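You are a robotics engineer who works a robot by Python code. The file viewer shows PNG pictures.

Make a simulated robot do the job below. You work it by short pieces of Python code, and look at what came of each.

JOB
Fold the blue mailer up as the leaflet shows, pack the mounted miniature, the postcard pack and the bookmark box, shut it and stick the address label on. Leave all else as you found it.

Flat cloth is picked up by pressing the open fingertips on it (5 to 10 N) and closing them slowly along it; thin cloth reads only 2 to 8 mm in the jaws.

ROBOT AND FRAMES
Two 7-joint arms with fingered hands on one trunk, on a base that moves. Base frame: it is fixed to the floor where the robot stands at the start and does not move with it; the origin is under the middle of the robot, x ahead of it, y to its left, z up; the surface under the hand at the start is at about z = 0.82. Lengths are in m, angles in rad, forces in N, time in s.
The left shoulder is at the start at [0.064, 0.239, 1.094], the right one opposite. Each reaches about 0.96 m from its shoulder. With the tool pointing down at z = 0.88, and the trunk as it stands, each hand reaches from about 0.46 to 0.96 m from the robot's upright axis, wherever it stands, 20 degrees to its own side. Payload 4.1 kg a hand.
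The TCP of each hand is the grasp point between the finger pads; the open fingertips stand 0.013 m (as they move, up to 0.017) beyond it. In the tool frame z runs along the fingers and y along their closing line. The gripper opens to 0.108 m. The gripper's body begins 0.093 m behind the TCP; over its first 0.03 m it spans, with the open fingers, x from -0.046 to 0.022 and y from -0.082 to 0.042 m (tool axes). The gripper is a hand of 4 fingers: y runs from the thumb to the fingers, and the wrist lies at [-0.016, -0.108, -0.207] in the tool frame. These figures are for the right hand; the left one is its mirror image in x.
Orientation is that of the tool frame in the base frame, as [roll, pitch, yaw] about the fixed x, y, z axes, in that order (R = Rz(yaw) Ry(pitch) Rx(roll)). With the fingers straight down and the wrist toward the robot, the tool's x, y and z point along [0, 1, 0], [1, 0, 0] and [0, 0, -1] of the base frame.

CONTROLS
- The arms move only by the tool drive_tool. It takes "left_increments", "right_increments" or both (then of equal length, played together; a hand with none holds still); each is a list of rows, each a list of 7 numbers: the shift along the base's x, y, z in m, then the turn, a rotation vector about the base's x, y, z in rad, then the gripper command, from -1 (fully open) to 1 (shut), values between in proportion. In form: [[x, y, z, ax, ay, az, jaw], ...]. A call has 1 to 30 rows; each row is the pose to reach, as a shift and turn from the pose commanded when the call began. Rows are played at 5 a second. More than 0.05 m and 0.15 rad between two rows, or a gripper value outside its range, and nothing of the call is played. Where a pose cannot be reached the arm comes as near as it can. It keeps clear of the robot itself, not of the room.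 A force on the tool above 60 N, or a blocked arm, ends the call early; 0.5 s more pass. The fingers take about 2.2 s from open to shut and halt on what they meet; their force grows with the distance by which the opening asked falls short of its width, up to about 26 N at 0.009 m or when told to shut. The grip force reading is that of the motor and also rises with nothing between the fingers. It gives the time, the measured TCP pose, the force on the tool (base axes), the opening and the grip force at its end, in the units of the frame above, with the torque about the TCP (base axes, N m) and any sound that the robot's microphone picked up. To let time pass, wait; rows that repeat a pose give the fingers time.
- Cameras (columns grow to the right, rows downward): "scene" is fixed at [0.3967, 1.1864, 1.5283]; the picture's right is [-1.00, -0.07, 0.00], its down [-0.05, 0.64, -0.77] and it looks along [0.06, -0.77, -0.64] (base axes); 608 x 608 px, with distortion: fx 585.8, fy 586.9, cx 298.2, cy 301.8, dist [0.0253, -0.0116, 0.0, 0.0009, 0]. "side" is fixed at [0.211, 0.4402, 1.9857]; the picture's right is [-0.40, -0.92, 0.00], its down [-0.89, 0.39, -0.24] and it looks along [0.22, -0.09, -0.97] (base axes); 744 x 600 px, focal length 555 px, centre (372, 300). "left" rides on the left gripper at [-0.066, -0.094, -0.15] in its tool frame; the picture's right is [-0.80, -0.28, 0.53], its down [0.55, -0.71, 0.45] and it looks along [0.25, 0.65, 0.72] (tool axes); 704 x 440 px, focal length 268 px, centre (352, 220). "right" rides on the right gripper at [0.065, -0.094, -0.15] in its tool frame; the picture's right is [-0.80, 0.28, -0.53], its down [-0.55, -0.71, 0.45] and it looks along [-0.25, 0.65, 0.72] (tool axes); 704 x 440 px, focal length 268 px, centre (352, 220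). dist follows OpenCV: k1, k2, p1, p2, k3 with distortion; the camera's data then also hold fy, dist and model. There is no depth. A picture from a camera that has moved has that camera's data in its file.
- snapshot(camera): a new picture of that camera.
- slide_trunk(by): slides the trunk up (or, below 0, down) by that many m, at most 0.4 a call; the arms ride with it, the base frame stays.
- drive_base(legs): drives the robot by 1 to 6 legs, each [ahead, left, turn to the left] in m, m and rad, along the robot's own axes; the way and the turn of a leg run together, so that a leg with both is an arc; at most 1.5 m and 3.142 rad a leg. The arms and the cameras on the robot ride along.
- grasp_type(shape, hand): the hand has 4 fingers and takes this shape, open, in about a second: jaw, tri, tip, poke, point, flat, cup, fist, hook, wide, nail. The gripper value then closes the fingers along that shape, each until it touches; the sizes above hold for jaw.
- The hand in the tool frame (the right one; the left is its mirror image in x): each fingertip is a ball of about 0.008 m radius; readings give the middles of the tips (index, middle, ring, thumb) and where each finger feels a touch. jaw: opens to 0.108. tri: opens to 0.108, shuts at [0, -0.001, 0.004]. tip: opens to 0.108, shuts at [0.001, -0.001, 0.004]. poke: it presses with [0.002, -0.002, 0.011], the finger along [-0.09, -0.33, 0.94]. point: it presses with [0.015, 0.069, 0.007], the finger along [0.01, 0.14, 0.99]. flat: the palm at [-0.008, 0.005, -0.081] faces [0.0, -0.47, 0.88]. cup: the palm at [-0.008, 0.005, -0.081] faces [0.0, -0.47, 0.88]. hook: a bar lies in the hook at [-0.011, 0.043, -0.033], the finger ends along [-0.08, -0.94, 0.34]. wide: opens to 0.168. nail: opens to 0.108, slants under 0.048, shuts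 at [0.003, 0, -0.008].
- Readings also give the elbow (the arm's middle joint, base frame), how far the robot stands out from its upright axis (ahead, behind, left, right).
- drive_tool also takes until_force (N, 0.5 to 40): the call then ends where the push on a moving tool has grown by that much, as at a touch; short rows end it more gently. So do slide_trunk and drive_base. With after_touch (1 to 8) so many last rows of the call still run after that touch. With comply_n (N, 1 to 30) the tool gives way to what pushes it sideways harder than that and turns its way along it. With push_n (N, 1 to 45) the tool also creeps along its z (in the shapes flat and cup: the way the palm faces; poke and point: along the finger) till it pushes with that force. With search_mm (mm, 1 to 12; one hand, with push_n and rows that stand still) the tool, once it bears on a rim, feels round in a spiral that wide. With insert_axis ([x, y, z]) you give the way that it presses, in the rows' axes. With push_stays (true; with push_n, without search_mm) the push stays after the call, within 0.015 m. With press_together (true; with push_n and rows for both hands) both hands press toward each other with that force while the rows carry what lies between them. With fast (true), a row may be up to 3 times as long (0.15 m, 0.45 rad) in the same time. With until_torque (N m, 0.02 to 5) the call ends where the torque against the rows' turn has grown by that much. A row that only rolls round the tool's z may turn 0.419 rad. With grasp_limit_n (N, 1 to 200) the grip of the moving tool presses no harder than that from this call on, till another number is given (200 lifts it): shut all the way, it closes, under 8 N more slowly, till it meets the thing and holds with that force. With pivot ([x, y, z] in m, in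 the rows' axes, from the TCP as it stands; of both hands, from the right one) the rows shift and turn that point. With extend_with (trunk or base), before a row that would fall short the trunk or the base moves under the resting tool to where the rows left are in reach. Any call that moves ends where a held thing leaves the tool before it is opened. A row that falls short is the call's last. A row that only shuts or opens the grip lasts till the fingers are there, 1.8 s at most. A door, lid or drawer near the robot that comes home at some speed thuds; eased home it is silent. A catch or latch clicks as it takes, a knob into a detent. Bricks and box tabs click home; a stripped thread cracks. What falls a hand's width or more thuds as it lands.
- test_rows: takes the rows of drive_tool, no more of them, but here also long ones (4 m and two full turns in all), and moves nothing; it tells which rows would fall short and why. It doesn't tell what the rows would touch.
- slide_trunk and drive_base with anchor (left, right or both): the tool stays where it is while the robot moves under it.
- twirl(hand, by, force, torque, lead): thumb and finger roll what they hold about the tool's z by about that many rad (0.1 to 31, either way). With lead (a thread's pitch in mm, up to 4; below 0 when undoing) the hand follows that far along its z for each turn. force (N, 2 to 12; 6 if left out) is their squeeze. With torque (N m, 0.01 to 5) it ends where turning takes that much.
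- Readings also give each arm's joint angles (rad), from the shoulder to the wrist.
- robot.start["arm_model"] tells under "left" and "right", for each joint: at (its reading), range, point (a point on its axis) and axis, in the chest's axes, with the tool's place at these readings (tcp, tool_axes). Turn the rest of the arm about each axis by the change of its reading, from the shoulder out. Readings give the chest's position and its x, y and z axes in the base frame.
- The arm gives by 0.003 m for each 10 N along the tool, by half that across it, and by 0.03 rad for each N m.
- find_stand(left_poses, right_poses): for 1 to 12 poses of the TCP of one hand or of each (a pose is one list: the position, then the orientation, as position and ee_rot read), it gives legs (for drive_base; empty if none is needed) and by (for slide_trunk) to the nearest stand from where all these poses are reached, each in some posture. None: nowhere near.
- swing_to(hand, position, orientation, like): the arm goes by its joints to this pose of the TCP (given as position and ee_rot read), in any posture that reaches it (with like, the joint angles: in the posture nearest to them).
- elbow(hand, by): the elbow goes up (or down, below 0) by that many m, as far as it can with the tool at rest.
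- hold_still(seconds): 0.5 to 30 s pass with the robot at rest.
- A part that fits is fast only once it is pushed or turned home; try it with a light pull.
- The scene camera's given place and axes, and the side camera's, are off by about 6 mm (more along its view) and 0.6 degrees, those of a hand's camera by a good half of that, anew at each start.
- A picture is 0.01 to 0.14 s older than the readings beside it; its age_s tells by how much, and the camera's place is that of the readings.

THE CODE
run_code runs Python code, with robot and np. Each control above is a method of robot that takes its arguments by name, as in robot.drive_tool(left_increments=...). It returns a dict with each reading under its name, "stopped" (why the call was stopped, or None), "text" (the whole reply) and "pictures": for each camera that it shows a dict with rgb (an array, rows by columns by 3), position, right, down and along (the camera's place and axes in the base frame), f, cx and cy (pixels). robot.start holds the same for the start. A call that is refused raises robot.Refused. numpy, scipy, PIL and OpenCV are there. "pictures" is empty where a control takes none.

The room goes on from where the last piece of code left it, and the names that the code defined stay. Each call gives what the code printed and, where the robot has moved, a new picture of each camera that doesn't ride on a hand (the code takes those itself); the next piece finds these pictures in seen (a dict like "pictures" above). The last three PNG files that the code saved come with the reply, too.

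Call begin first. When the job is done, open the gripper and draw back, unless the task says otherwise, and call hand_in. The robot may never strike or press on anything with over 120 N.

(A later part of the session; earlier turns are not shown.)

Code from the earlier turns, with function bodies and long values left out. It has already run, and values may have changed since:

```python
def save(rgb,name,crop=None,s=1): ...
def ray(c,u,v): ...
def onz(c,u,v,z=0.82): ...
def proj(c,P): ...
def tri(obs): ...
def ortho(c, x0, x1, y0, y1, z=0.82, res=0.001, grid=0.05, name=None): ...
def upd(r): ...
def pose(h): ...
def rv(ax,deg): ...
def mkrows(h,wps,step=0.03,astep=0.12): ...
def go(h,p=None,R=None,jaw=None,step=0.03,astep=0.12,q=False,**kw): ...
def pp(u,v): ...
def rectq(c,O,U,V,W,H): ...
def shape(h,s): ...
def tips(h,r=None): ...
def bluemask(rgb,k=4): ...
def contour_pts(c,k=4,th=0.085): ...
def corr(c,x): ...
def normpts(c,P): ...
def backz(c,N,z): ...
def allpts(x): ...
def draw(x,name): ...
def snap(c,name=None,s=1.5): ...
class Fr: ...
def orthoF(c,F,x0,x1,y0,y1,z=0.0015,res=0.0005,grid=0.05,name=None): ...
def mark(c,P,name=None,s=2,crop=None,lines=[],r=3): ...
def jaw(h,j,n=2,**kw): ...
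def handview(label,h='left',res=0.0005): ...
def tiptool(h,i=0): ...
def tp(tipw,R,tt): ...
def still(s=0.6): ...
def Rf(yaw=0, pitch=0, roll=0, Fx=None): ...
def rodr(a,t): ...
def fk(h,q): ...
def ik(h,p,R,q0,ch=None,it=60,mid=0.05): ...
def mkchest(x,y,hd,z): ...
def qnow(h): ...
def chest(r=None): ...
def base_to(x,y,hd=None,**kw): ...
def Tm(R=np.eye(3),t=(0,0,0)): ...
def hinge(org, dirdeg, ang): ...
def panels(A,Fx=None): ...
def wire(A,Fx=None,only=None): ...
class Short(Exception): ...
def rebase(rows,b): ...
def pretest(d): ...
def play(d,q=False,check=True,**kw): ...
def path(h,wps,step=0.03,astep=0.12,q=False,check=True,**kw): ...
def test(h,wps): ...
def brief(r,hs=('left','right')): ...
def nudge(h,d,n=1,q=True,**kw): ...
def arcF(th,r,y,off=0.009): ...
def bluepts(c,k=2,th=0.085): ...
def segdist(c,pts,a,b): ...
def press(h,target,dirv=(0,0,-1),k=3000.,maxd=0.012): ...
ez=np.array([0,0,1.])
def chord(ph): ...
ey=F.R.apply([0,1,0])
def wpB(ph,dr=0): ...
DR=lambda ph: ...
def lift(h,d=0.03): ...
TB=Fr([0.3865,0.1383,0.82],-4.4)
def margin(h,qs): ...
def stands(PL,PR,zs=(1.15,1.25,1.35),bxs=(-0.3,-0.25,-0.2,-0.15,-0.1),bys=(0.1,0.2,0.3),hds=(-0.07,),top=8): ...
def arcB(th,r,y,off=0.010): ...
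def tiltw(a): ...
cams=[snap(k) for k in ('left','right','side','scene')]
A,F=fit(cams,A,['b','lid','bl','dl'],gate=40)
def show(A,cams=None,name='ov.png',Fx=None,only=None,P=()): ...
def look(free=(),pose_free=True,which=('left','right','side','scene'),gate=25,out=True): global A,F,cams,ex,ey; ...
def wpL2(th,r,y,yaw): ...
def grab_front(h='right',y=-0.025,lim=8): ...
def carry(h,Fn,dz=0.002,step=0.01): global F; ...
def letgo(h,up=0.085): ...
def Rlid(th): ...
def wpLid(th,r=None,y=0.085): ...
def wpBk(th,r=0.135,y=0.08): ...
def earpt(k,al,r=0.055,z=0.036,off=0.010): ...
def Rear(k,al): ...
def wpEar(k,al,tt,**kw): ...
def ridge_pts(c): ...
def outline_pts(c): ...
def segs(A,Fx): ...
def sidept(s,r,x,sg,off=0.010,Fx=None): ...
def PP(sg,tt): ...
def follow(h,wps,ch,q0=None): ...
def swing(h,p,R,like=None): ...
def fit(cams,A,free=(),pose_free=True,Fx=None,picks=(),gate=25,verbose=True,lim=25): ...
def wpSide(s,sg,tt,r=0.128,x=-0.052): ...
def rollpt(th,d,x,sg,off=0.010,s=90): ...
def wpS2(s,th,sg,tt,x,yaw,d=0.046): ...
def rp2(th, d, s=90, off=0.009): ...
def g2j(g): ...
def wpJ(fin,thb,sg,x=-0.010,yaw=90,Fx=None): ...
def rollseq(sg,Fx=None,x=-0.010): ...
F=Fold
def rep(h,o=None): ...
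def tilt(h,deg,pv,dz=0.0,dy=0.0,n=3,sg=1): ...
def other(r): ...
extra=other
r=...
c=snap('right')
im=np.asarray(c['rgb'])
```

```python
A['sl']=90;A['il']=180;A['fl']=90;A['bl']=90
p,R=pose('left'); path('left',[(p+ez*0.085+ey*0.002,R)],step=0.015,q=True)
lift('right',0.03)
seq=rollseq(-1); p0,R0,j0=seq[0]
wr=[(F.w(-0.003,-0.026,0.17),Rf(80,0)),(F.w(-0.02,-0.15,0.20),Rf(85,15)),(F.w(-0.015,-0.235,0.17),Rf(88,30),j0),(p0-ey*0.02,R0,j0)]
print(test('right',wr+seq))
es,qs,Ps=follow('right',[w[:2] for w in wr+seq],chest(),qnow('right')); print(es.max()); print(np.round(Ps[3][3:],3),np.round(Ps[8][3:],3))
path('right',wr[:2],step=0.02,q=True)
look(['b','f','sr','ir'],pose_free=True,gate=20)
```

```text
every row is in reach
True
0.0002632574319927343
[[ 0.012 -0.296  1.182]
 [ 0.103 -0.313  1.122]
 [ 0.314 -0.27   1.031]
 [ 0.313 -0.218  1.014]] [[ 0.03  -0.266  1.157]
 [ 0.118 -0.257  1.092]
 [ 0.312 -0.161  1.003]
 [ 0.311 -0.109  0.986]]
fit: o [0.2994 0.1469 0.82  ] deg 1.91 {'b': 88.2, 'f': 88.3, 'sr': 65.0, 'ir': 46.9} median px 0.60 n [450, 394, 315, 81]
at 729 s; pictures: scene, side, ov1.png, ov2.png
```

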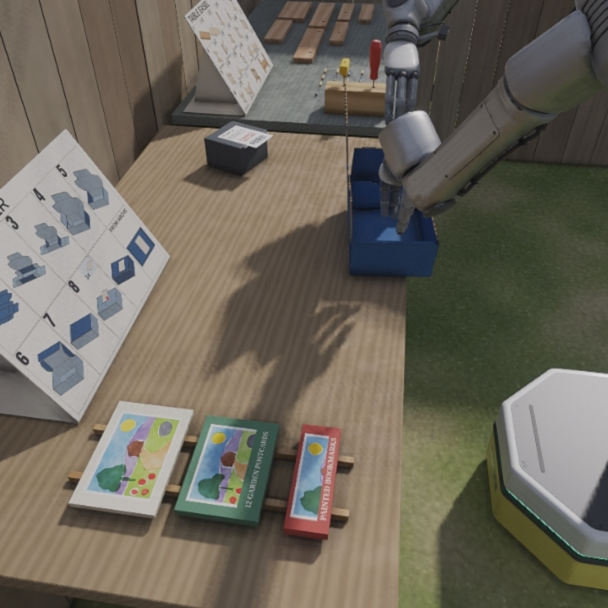

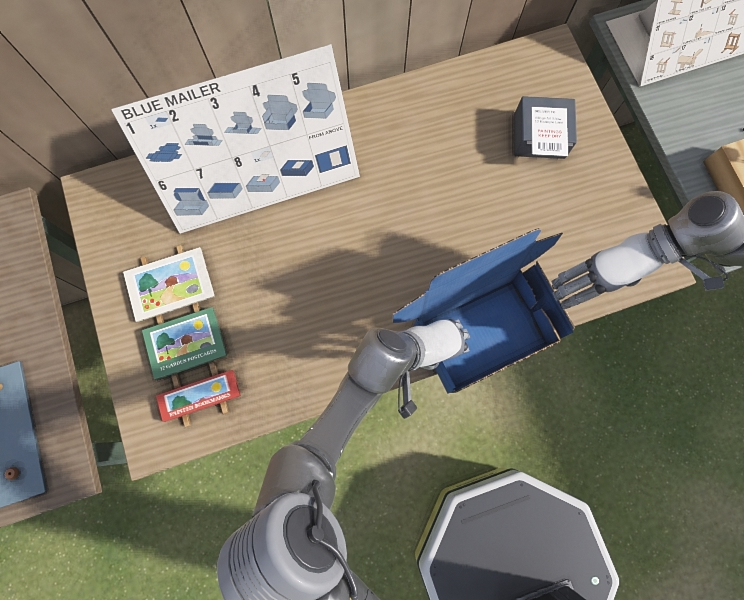

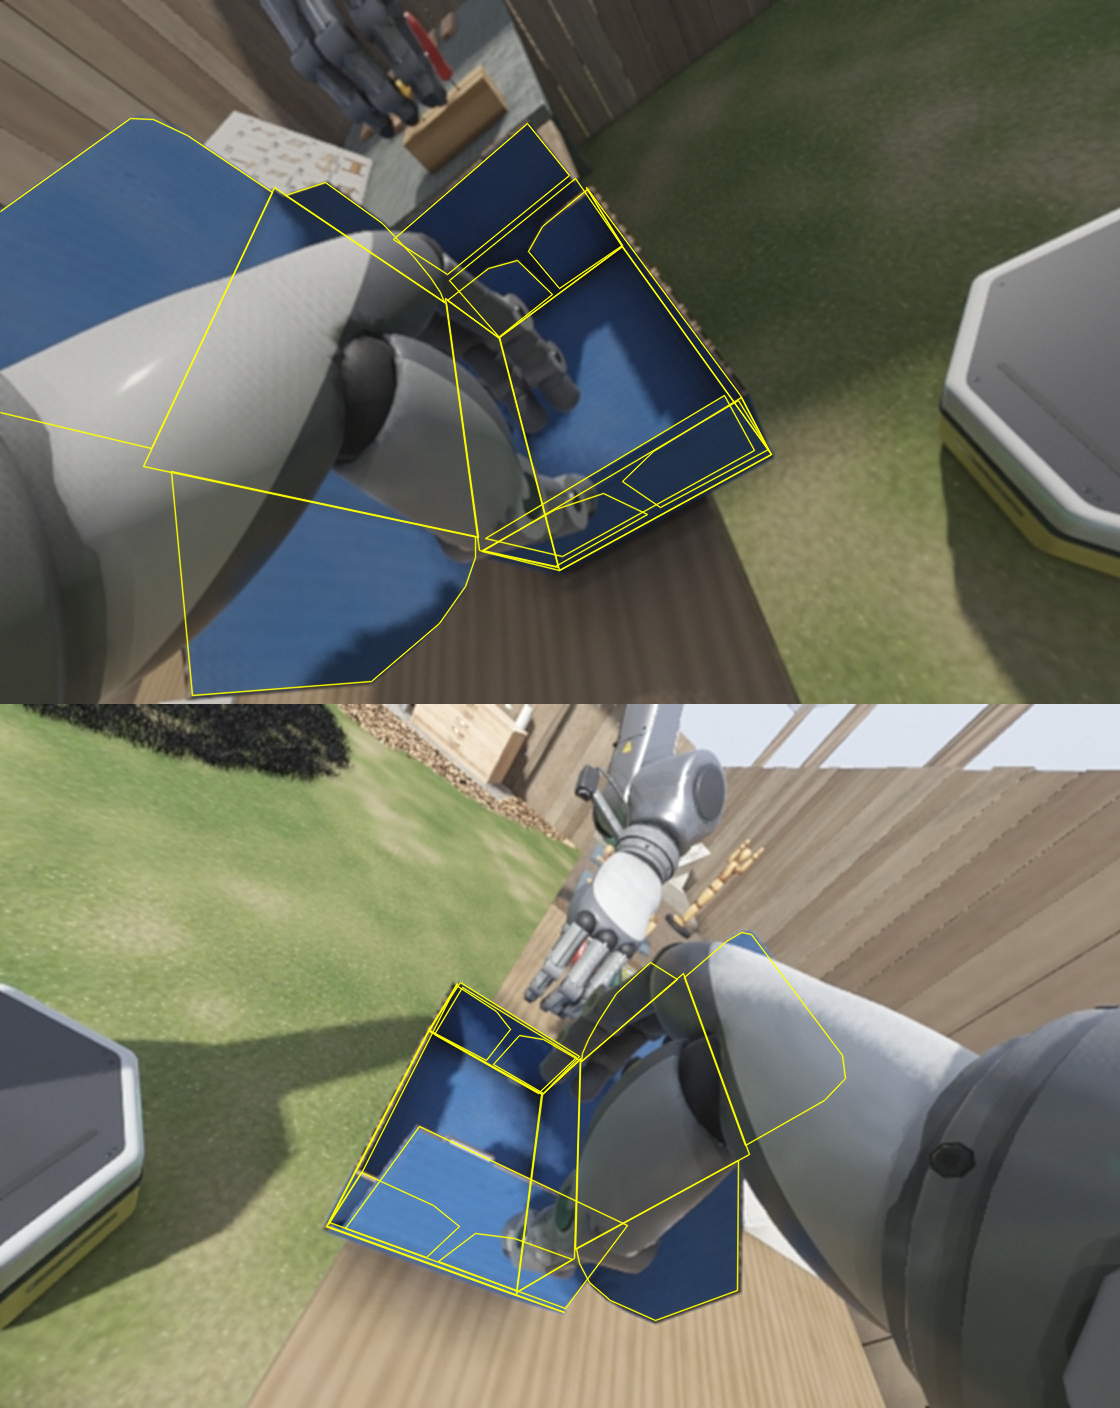

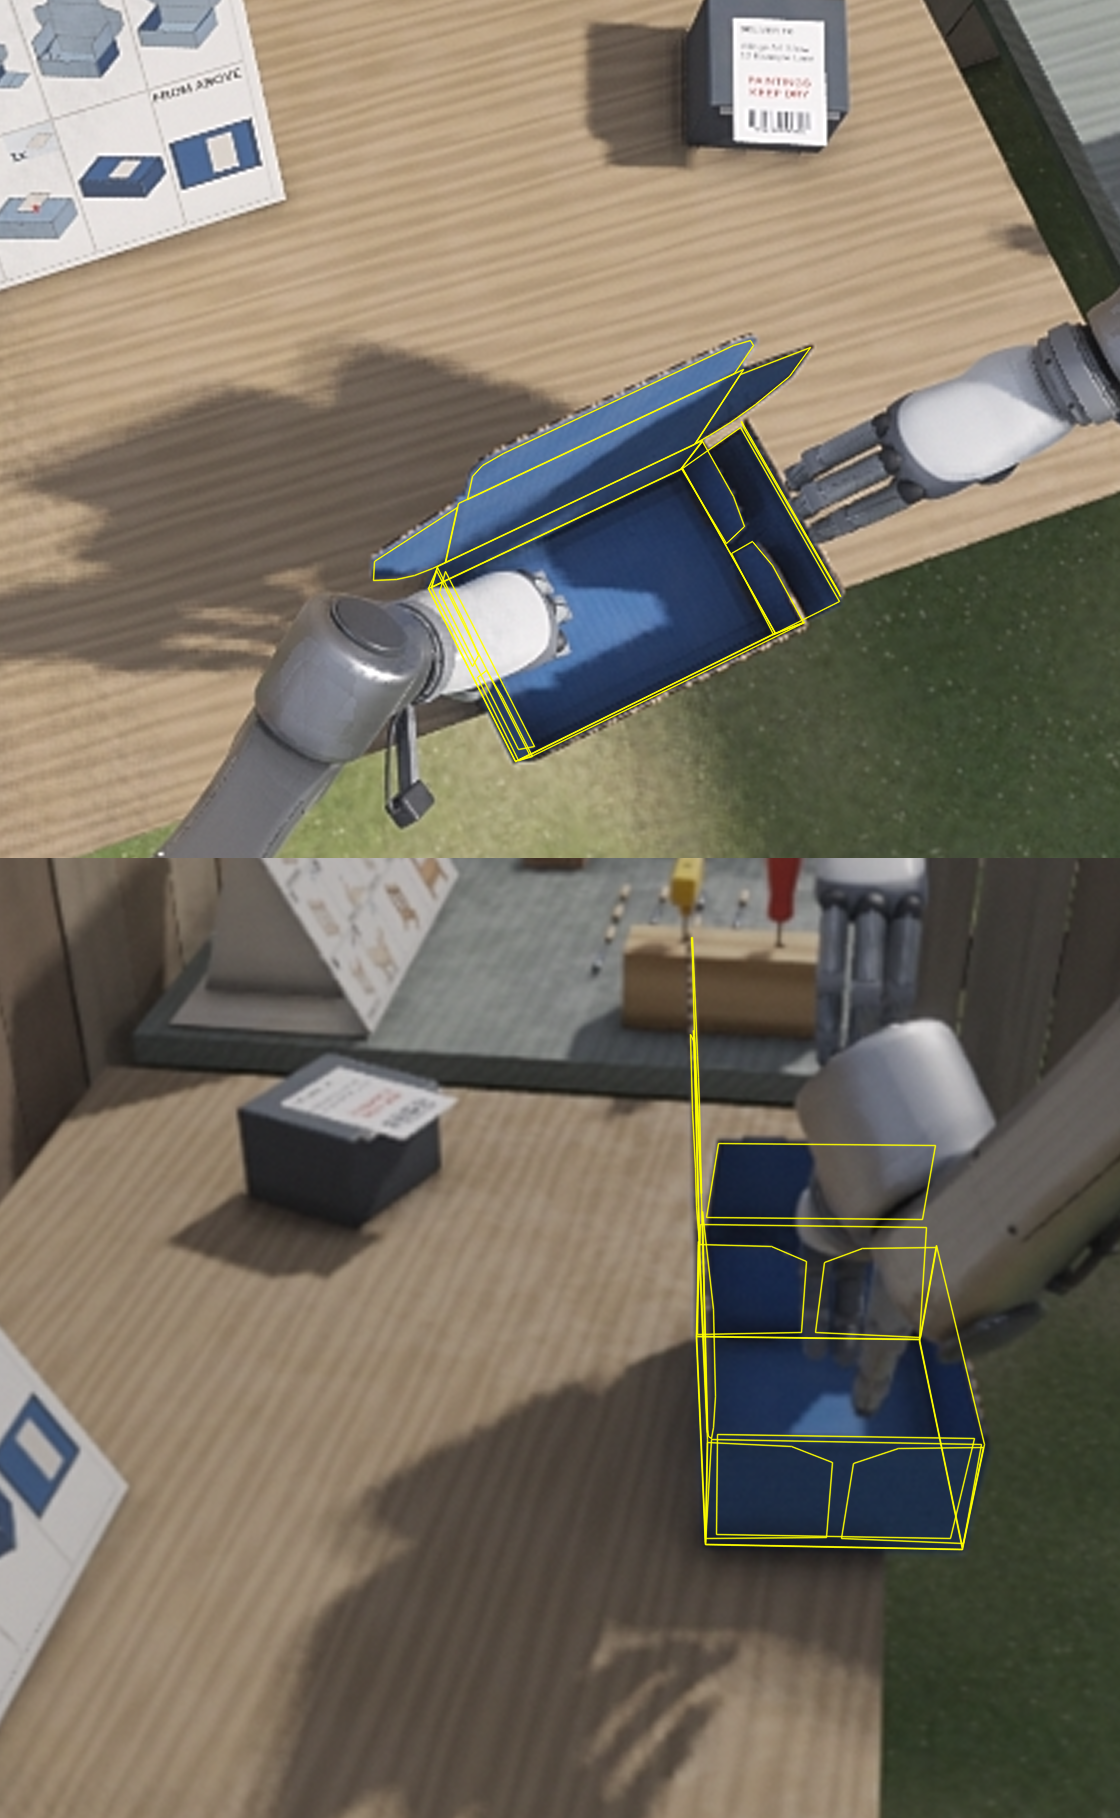

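```python
wl=[(F.w(-0.005,0.035,0.12),Rf(-80,0),-0.2),(F.w(-0.003,0.035,0.05),Rf(-80,0))]
path('left',wl,step=0.02,q=True)
path('left',[(F.w(-0.003,0.035,0.018),Rf(-80,0))],step=0.008,q=True)
press('left',18)
look([],pose_free=True,gate=20,out=False)
seq=rollseq(-1); p0,R0,j0=seq[0]
path('right',[(F.w(-0.015,-0.235,0.17),Rf(88,30),j0),(p0-ey*0.02,R0,j0),seq[0]],step=0.02,q=True)
for w in seq[1:5]:
    r=path('right',[w],step=0.007,q=True); extra(r); rep('right')
A['sr']=90;A['ir']=90
look(['sr','ir'],pose_free=True,gate=20,out=False); show(A,cams[:2],'ov1.png')
```

```text
left press 17.1 N after 0.0094 ['left_touch: [[-0.0129, 0.0427, 0.012], [0.0096, 0.0404, 0.0132], -, [0.0005, -0.0451, 0.0118]]']
fit: o [0.2996 0.1458 0.82  ] deg 1.98 {} median px 0.78 n [397, 383, 290, 84]
 F [-0.1 -0.4  0.3] other [ 0.1 -0.6 15.5] gap 0.0570 ff 0.0 [[-0.1232, 0.1243], [-0.1227, 0.1244], [-0.1238, 0.1283], [-0.1828, 0.0834]] []
 F [0.1 0.6 1.6] other [ 0.5 -1.9 15.8] gap 0.0569 ff 0.1 [[-0.0883, 0.1181], [-0.0877, 0.1182], [-0.0886, 0.1221], [-0.1483, 0.0777]] [' [[0.0127, 0.0372, 0.0136], -, -, -]']
 F [ 0.1 -1.2  0.6] other [ 1.3 -0.2 14.9] gap 0.0565 ff 0.1 [[-0.0769, 0.1068], [-0.076, 0.1069], [-0.0775, 0.1109], [-0.1368, 0.0664]] [' [-, [-0.0117, 0.0352, 0.0127], -, -]']
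 F [-1.3 -0.5  2.9] other [ 0.8 -1.7 15.1] gap 0.0570 ff 0.1 [[-0.072, 0.0911], [-0.0706, 0.0922], [-0.0725, 0.0951], [-0.1317, 0.0503]] [' [-, [-0.0103, 0.0356, 0.0135], -, -]']
fit: o [0.2989 0.1445 0.82  ] deg 1.74 {'sr': 88.8, 'ir': 94.8} median px 0.60 n [397, 393, 189, 84]
at 749 s; pictures: scene, side, ov1.png
```

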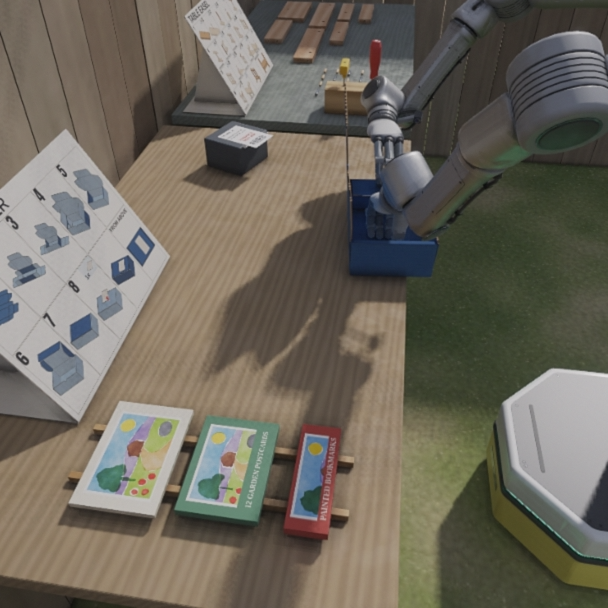

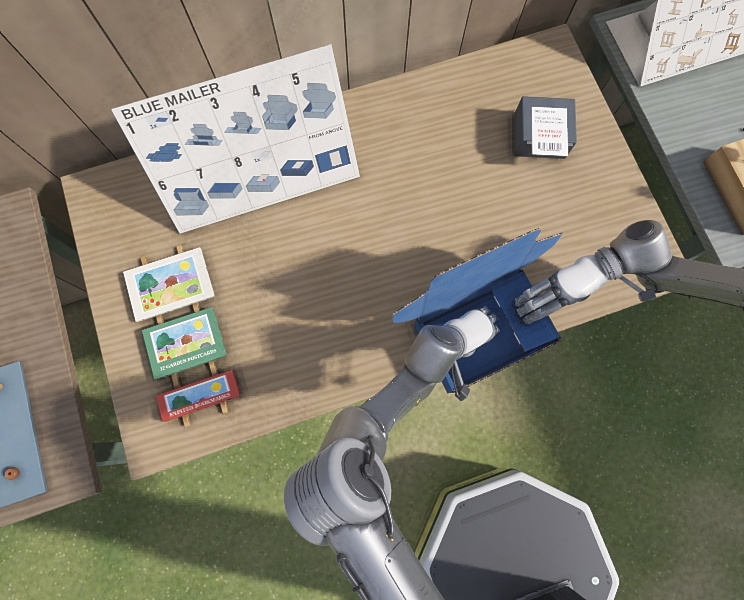

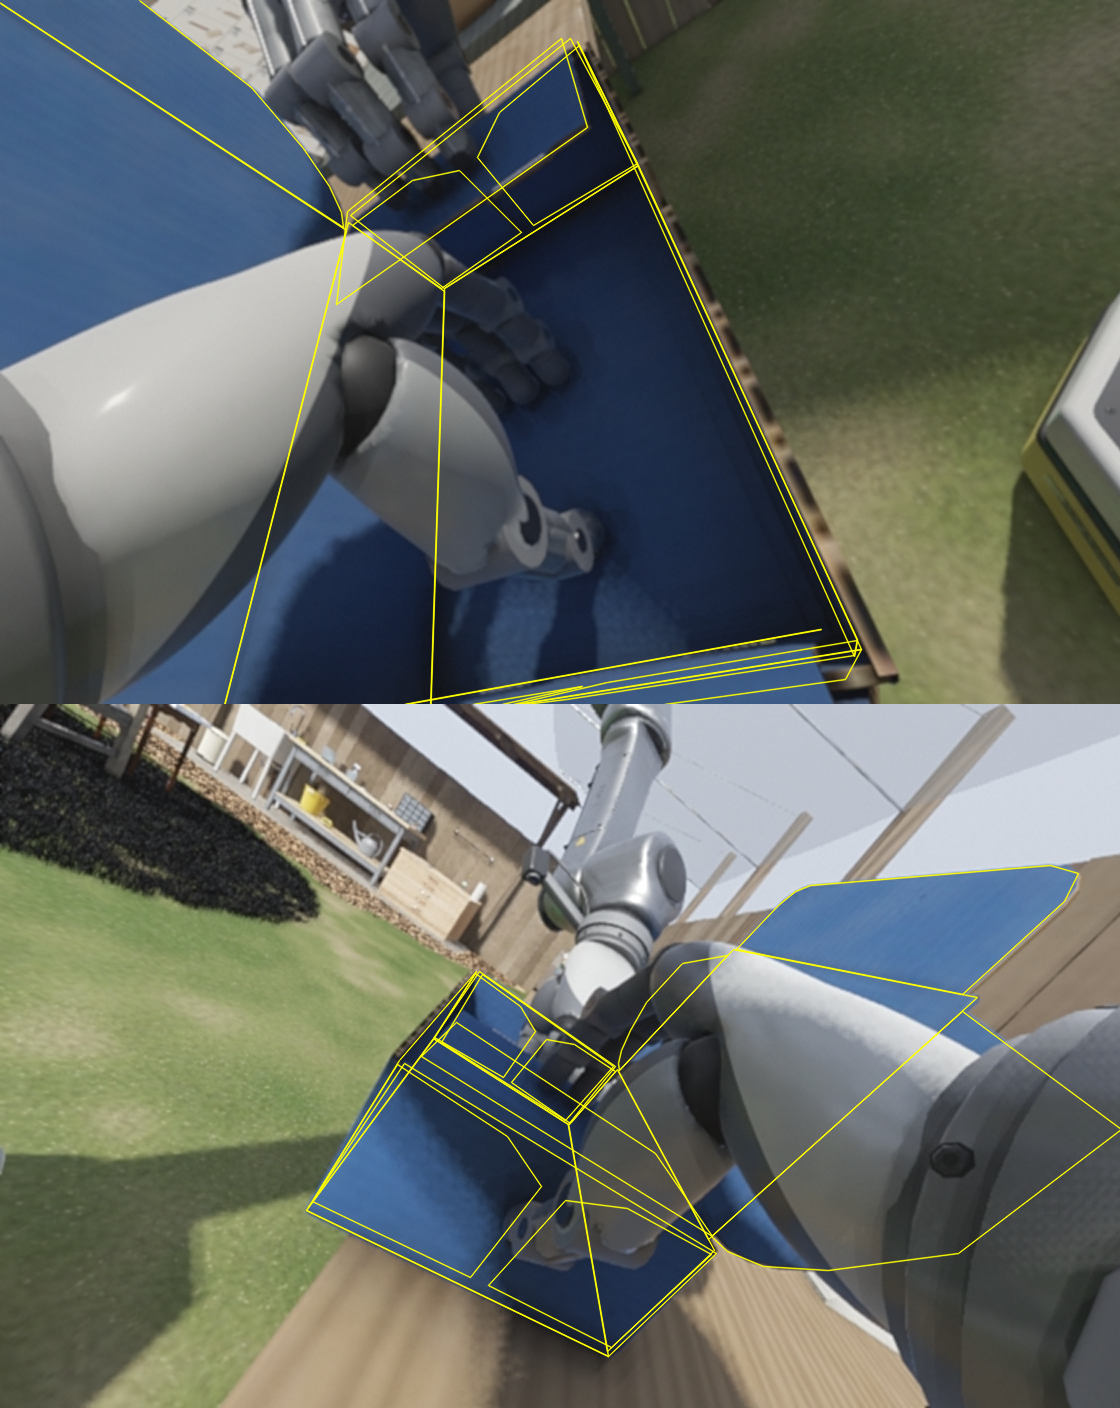

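```python
seq=rollseq(-1)
for w in seq[5:8]:
    r=path('right',[w],step=0.004,astep=0.05,q=True); extra(r); rep('right')
w=wpJ(rp2(162,0.040),(-0.0085,0.0425),-1)
r=path('right',[w],step=0.003,astep=0.04,q=True); extra(r); rep('right')
c=snap('left'); im=np.asarray(c['rgb']); save(im[0:200,190:430],'crop.png',s=4.5)
```

```text
F [ 0.8 -1.3  2.1] other [ 0.5 -1.4 15.5] gap 0.0489 ff 0.5 [[-0.0691, 0.0732], [-0.0666, 0.074], [-0.0737, 0.0756], [-0.1276, 0.0493]] [' [[0.0089, 0.027, 0.0091], -, [-0.0313, 0.0259, 0.0084], [-0.0033, -0.0241, 0.0053]]']
 F [1.3 0.3 2. ] other [-0.2 -1.3 16. ] gap 0.0406 ff 1.2 [[-0.0758, 0.0585], [-0.0748, 0.0588], [-0.0791, 0.0617], [-0.129, 0.0482]] [' [[0.0092, 0.022, 0.0083], [-0.0079, 0.0251, 0.0122], -, [-0.0012, -0.0191, 0.0049]]']
 F [-1.2 -2.8  2.4] other [ 0.6 -0.1 15.1] gap 0.0302 ff 4.4 [[-0.085, 0.0453], [-0.0847, 0.0464], [-0.0865, 0.0493], [-0.1254, 0.0439]] [' [[0.0094, 0.0151, 0.0063], [-0.01, 0.015, 0.0059], -, [-0.0007, -0.0147, 0.0031]]']
 F [ 1.7 -2.3  1.8] other [ 0.1 -0.9 16. ] gap 0.0219 ff 9.3 [[-0.0929, 0.0414], [-0.0917, 0.0416], [-0.0934, 0.0444], [-0.1258, 0.0415]] [' [[0.0085, 0.0099, 0.0056], [-0.0089, 0.0106, 0.005], [-0.0295, 0.0103, 0.0024], [0.0005, -0.0097, 0.0018]]']
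at 756 s; pictures: scene, side, crop.png
```

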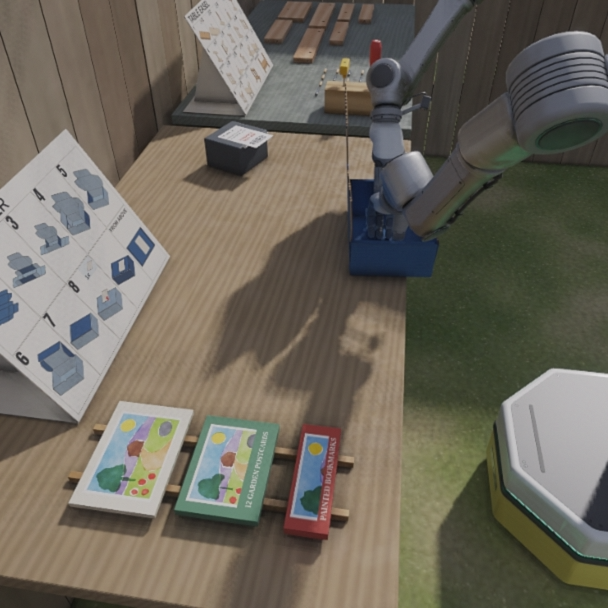

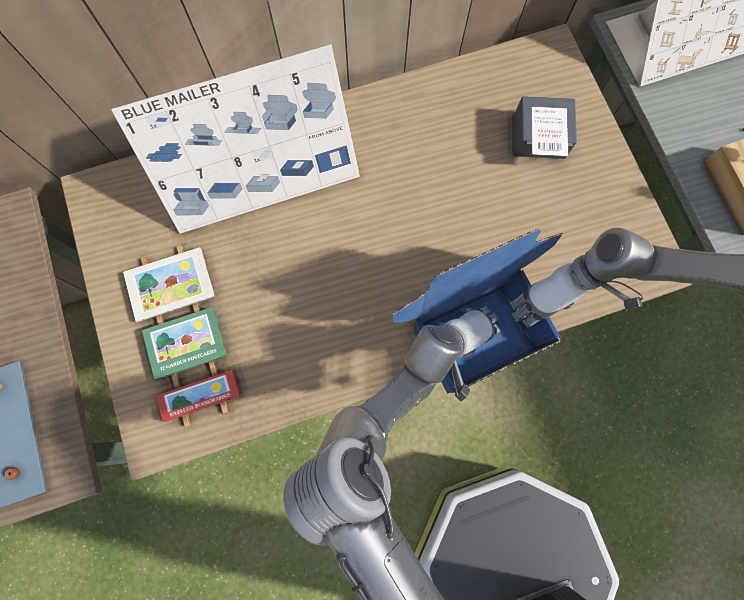

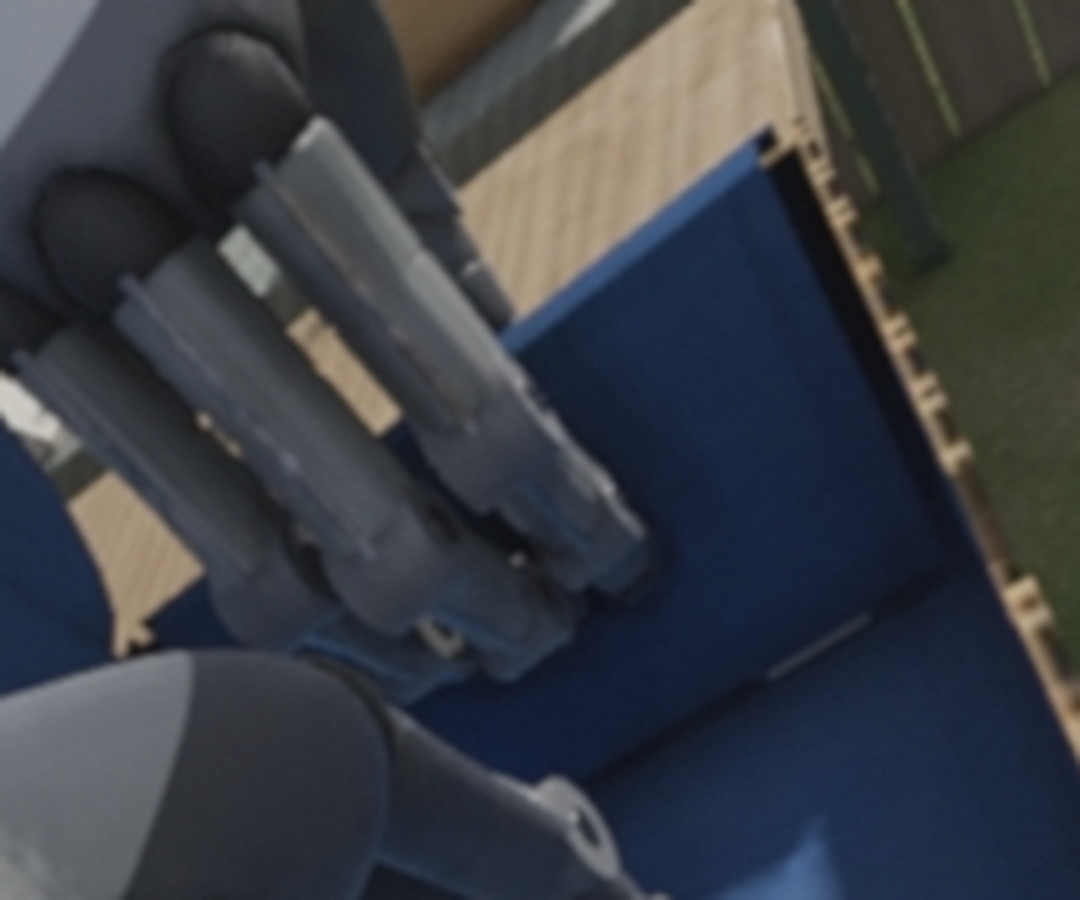

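```python
r=nudge('right',F.R.apply([0.0,-0.002,0.002]),2); extra(r)
r=jaw('right',1.0,3); extra(r); r=rep('right'); extra(r)
for i in range(7):
    if r['right_finger_gap']<0.0100: break
    f=F.R.inv().apply(r['right_force'])
    r=tilt('right',3,tips('right')[3],sg=-1,dy=float(np.clip(f[1]/2500,-0.0015,0.0015)),dz=float(np.clip((f[2]+0.5)/3000,-0.001,0.0015))); extra(r); r=rep('right'); extra(r)
c=snap('left'); im=np.asarray(c['rgb']); save(im[0:200,190:430],'crop.png',s=4.5)
orthoF(c,F,-0.085,0.06,-0.14,-0.08,z=0.002,res=0.00015,grid=0.01,name='o.png')
```

```text
F [ 3.5 -0.7  0.1] other [-0.6 -0.6 15.6] gap 0.0178 ff 26.0 [[-0.0939, 0.0444], [-0.0948, 0.0452], [-0.0949, 0.0497], [-0.1247, 0.0452]] [' [[0.0087, 0.0103, 0.0043], [-0.0105, 0.0099, 0.0041], [-0.0285, 0.0093, 0.0011], [0.0, -0.0104, 0.002]]']
 F [ 2.1 -1.4  0.6] other [-0.8 -0.6 16.5] gap 0.0176 ff 25.6 [[-0.0945, 0.0432], [-0.0959, 0.0446], [-0.0958, 0.0461], [-0.1254, 0.0424]] [' [[0.0089, 0.0101, 0.0058], [-0.0096, 0.0103, 0.0035], [-0.0269, 0.0088, 0.0016], [-0.0003, -0.0091, 0.0015]]']
 F [ 2.5 -2.5 -0.5] other [-1.   0.1 15.6] gap 0.0168 ff 25.6 [[-0.0978, 0.0454], [-0.0969, 0.0463], [-0.0982, 0.0485], [-0.1255, 0.0418]] [' [[0.0091, 0.0087, 0.0034], [-0.0086, 0.0078, 0.0036], [-0.0265, 0.0075, -0.0001], [0.0003, -0.0085, 0.0016]]']
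 F [ 0.8 -1.8 -0.9] other [-1.8  0.1 16.5] gap 0.0138 ff 26.4 [[-0.0998, 0.0459], [-0.1004, 0.0479], [-0.0995, 0.0498], [-0.1248, 0.043]] [' [[0.0083, 0.007, 0.0033], [-0.0089, 0.007, 0.0022], [-0.0265, 0.0073, -0.0014], [0.0004, -0.0071, 0.0032]]']
 F [ 0.7 -1.9 -0.5] other [-1.3 -0.4 16.9] gap 0.0110 ff 25.5 [[-0.1064, 0.0471], [-0.1057, 0.049], [-0.1051, 0.0524], [-0.1249, 0.044]] [' [[0.0078, 0.0054, 0.0015], [-0.0104, 0.0049, 0.0011], [-0.0272, 0.0051, -0.0035], [0.0007, -0.0041, 0.0023]]']
 F [ 1.2 -1.4 -1.2] other [-1.1  0.4 16.6] gap 0.0088 ff 26.1 [[-0.1051, 0.0483], [-0.1062, 0.0503], [-0.1052, 0.0538], [-0.1247, 0.0445]] [' [[0.0087, 0.0049, 0.0018], [-0.0101, 0.0048, 0.001], [-0.027, 0.0057, -0.0029], [0.0003, -0.0049, 0.0033]]']
at 767 s; pictures: scene, side, crop.png, o.png
```

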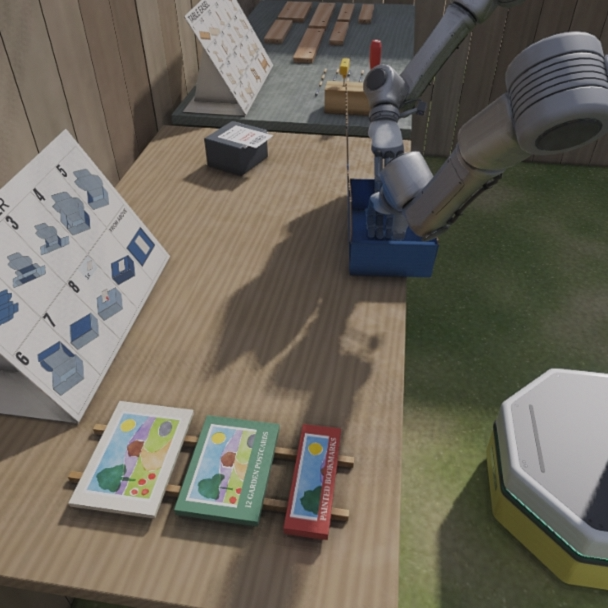

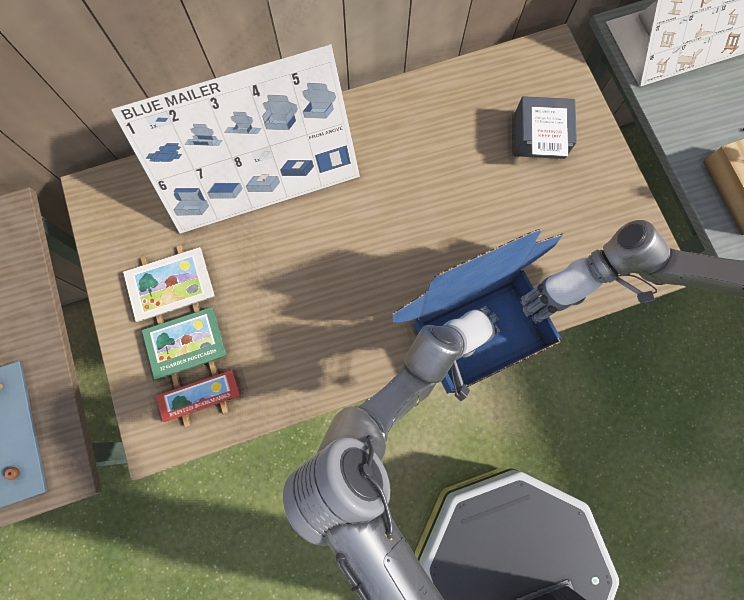

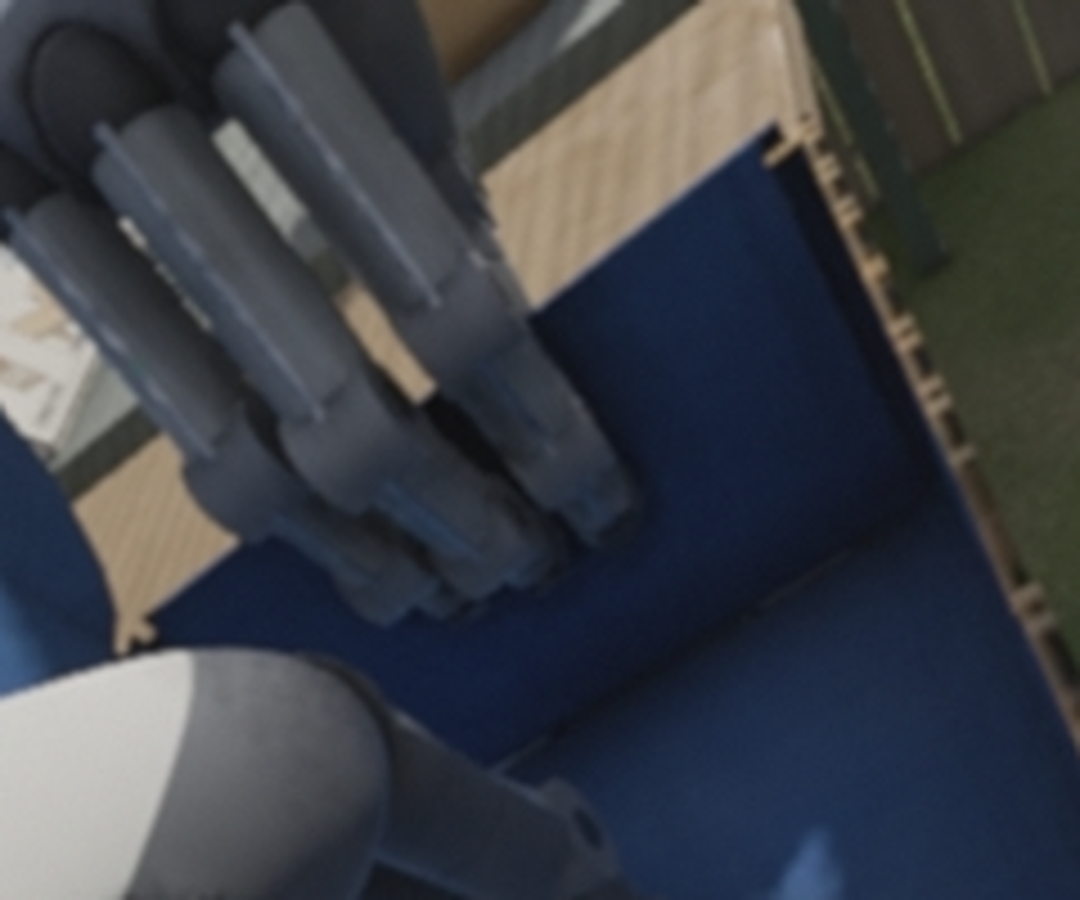

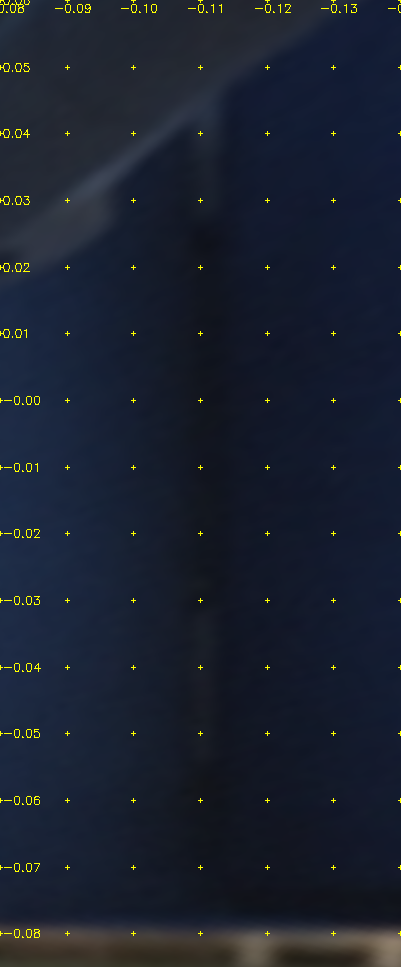

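```python
r=tilt('right',2,tips('right')[3],sg=-1,dy=-0.001); extra(r); r=rep('right'); extra(r)
for i in range(2):
    r=nudge('right',F.R.apply([0.0,-0.0015,0.0]),2); extra(r); r=rep('right'); extra(r)
for i in range(4):
    r=tilt('right',-3.5,tips('right')[3],sg=-1,dz=-0.0007); extra(r); r=rep('right'); extra(r)
r=nudge('right',F.R.apply([0.0,0.001,0.001]),2); extra(r)
for j in (0.8,0.65,0.45):
    r=jaw('right',j,2); extra(r); r=rep('right'); extra(r)
c=snap('left'); im=np.asarray(c['rgb']); save(im[0:200,190:430],'crop.png',s=4.5)
```

```text
F [ 1.3  1.2 -1.5] other [-2.4 -0.5 15.9] gap 0.0083 ff 25.6 [[-0.1055, 0.0487], [-0.1055, 0.0487], [-0.1056, 0.0529], [-0.1251, 0.0434]] [' [[0.0101, 0.0053, 0.0026], [-0.0079, 0.006, 0.0014], [-0.0277, 0.0067, -0.0029], [0.0006, -0.0047, 0.003]]']
 F [-0.   3.1 -1.7] other [-2.3 -0.9 16.1] gap 0.0090 ff 26.2 [[-0.1057, 0.0477], [-0.1058, 0.0481], [-0.1058, 0.0523], [-0.1257, 0.0433]] [' [[0.0094, 0.006, 0.001], [-0.0093, 0.0063, 0.0008], [-0.0276, 0.0071, -0.0024], [0.0007, -0.0043, 0.003]]']
 F [ 0.7  4.9 -1.8] other [-2.2 -1.4 16. ] gap 0.0090 ff 26.0 [[-0.1049, 0.047], [-0.105, 0.0474], [-0.105, 0.0516], [-0.1243, 0.0428]] [' [[0.009, 0.0066, 0.0035], [-0.0091, 0.0062, 0.0012], [-0.0267, 0.0071, -0.0015], [0.0013, -0.0046, 0.003]]']
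 F [0.8 4.3 0.1] other [-0.7 -2.5 16. ] gap 0.0086 ff 26.2 [[-0.1061, 0.0458], [-0.1054, 0.0466], [-0.1055, 0.0515], [-0.1249, 0.0432]] [' [[0.0109, 0.0058, 0.0027], [-0.0089, 0.0055, 0.0019], [-0.0269, 0.007, -0.0022], [0.0006, -0.0034, 0.0032]]']
 F [-2.1  3.2  0.4] other [-0.4 -1.9 16.5] gap 0.0081 ff 26.1 [[-0.1055, 0.0457], [-0.1051, 0.0469], [-0.1043, 0.0496], [-0.1252, 0.0437]] [' [[0.0102, 0.006, 0.002], [-0.0096, 0.0062, 0.0019], [-0.0276, 0.0064, -0.0014], [0.0005, -0.0045, 0.0029]]']
 F [0.4 2.  0. ] other [-0.8 -1.6 15.9] gap 0.0085 ff 25.9 [[-0.1064, 0.0446], [-0.1048, 0.046], [-0.1053, 0.0502], [-0.1251, 0.044]] [' [[0.0096, 0.0062, 0.0028], [-0.0106, 0.0057, 0.0017], [-0.0257, 0.0058, -0.0016], [0.0013, -0.0041, 0.0034]]']
 F [-0.3  3.4  1.7] other [ 0.  -1.9 15.8] gap 0.0088 ff 26.2 [[-0.1059, 0.0442], [-0.1056, 0.0459], [-0.105, 0.0495], [-0.1251, 0.0443]] [' [[0.0088, 0.0064, 0.0035], [-0.0099, 0.0047, 0.0026], [-0.0257, 0.0058, -0.0015], [0.0018, -0.0037, 0.0024]]']
  !! heard: click, click
 F [-0.1  1.8  0.6] other [ 0.6 -1.8 15.2] gap 0.0127 ff 0.0 [[-0.1046, 0.0444], [-0.1041, 0.0451], [-0.1034, 0.0486], [-0.1263, 0.044]] [' [[0.0094, 0.0054, 0.0041], [-0.0093, 0.0062, 0.0018], [-0.0258, 0.0055, -0.0004], [0.0013, -0.0048, 0.0034]]']
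  !! heard: click, click
 F [ 0.5 -0.3 -0.2] other [-0.6 -1.7 15.8] gap 0.0186 ff 0.0 [[-0.0994, 0.0426], [-0.0993, 0.0446], [-0.0989, 0.0478], [-0.1341, 0.0428]] []
 F [-0.5 -0.2 -0.3] other [-0.9 -0.8 14.9] gap 0.0287 ff 0.1 [[-0.0937, 0.0436], [-0.0941, 0.0448], [-0.0937, 0.0494], [-0.139, 0.0422]] []
at 784 s; pictures: scene, side, crop.png
```

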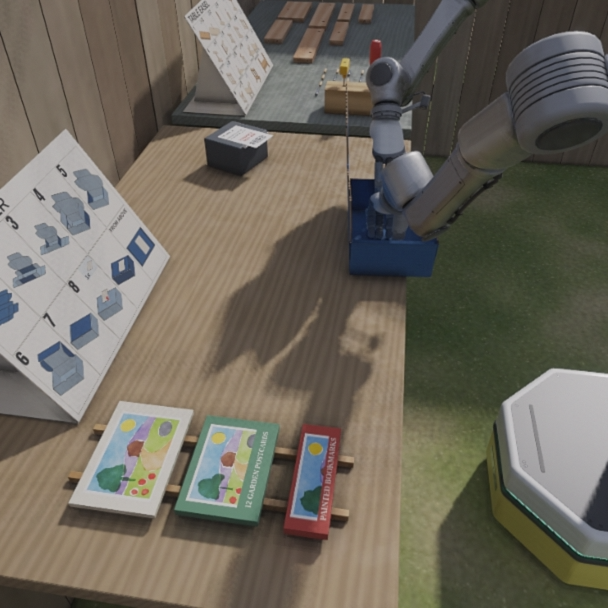

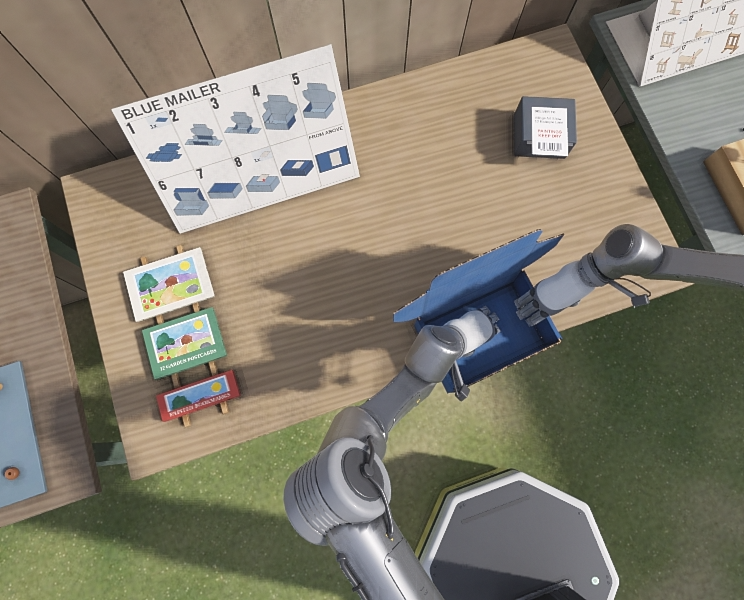

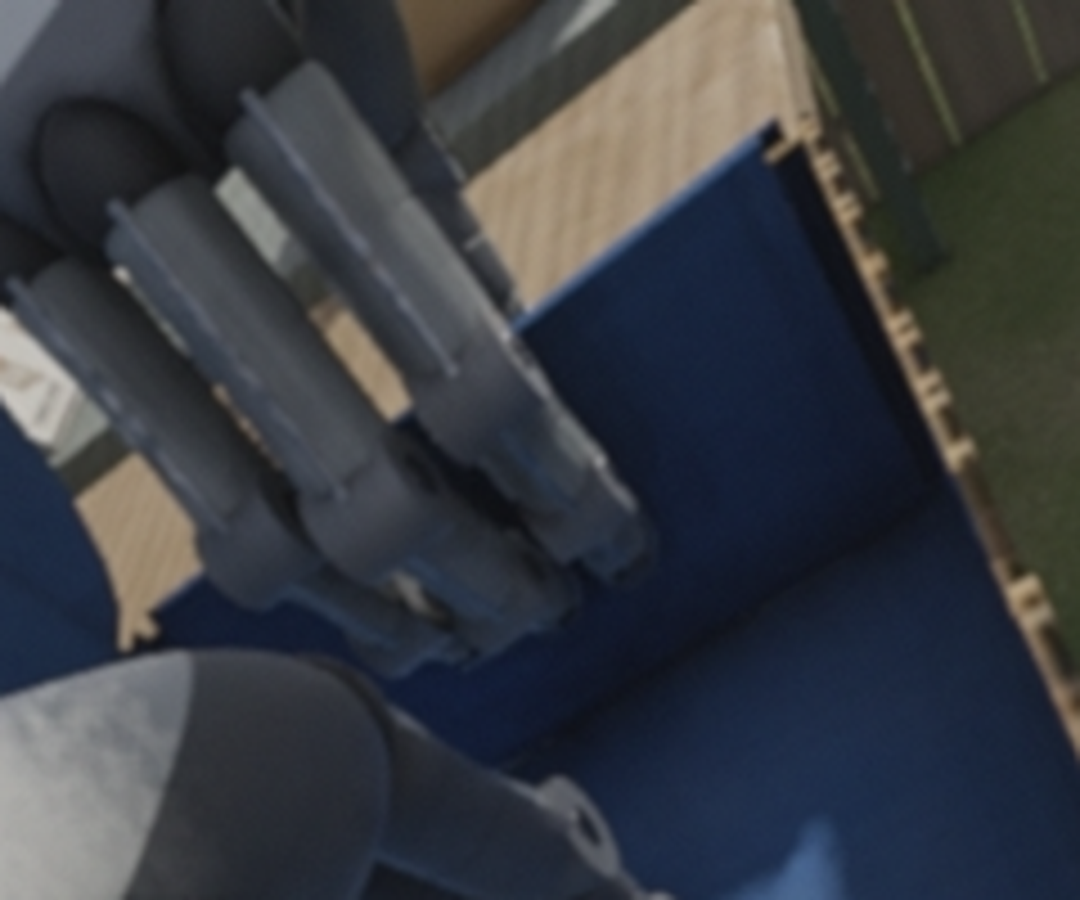

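```python
A.update(sr=90,ir=180,fr=90,br=90)
lift('left',0.03)
path('left',[(F.w(-0.005,0.035,0.13),Rf(-80,0)),(F.w(-0.03,0.25,0.2),Rf(-60,10)),(F.w(-0.04,0.38,0.2),Rf(-45,10))],step=0.025,q=True)
look(['f','b','lid'],pose_free=True,gate=20,out=False)
path('right',[(F.w(-0.005,-0.116,0.048),Rf(90,0))],step=0.005,q=True)
r=jaw('right',1.0,4,grasp_limit_n=14); extra(r); r=rep('right')
Fn=Fr(TB.w(-0.01,0.07,0),TB.deg)
p,R=pose('right'); print(test('right',[(Fn.w(F.l(p)),Fn.R*F.R.inv()*R)]))
```

```text
fit: o [0.2967 0.1461 0.82  ] deg 1.51 {'f': 88.6, 'b': 84.1, 'lid': 2.6} median px 0.65 n [358, 446, 221, 58]
 F [ 0.1  0.6 -0.2] other [-0.2 -0.6 -0.3] gap 0.0038 ff 14.1 [[-0.1101, 0.0422], [-0.1096, 0.0433], [-0.1096, 0.046], [-0.1311, 0.044]] [' [[0.0089, 0.002, 0.0051], [-0.0101, 0.0025, 0.0044], [-0.0282, 0.0029, 0.0014], [-0.0002, -0.0066, 0.0029]]']
every row is in reach
True
at 793 s; pictures: scene, side
```

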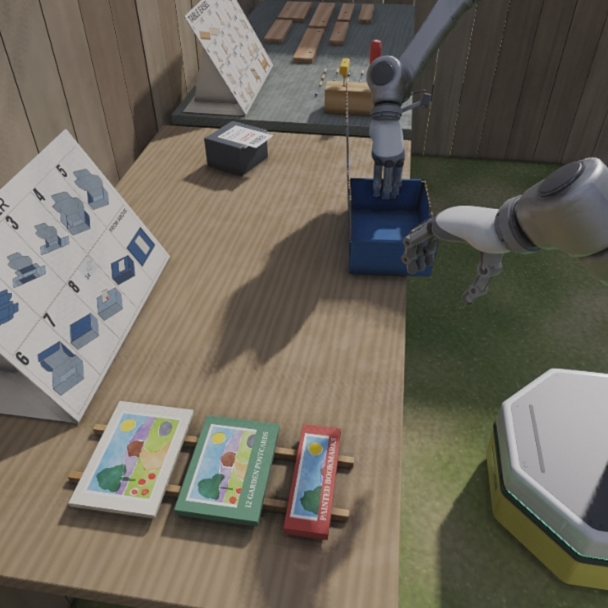

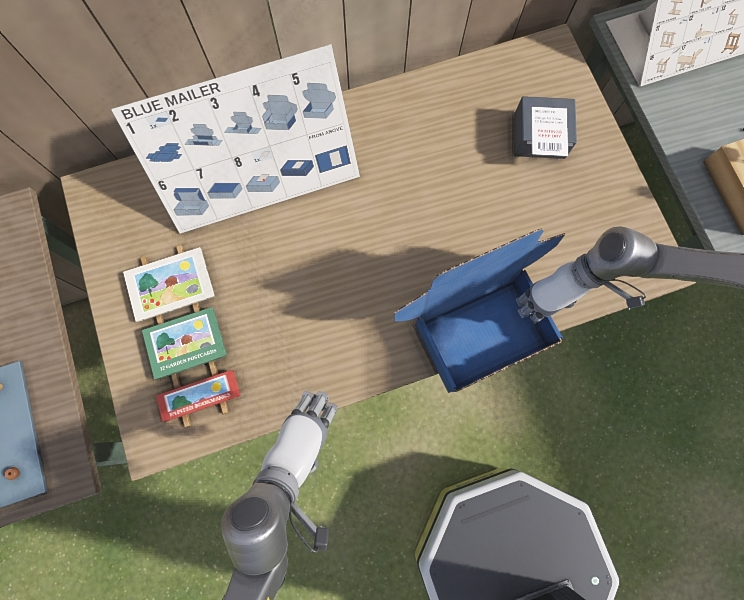

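```python
A['b']=88.2;A['lid']=-2
look([],pose_free=True,gate=20,out=False)
carry('right',Fn,dz=0.002,step=0.012)
r=rep('right')
look(['f','b','lid'],pose_free=True,gate=25)
print(TB.l(F.o),F.deg)
```

```text
fit: o [0.2986 0.1455 0.82  ] deg 0.70 {} median px 0.73 n [364, 521, 218, 63]
 F [-0.4 -0.9  0.8] other [-0.8  0.4  0.5] gap 0.0026 ff 13.4 [[-0.1119, 0.0434], [-0.1097, 0.0442], [-0.1094, 0.047], [-0.1315, 0.0451]] [' [[0.008, 0.0014, 0.004], [-0.0095, 0.0021, 0.005], [-0.0264, 0.003, 0.0007], [-0.0002, -0.0083, 0.0035]]']
fit: o [0.3779 0.2069 0.82  ] deg -1.71 {'f': 88.2, 'b': 86.7, 'lid': -0.1} median px 0.52 n [362, 516, 201, 173]
[-0.0138  0.0678  0.    ] -1.714694190842287
at 797 s; pictures: scene, side, ov1.png, ov2.png
```

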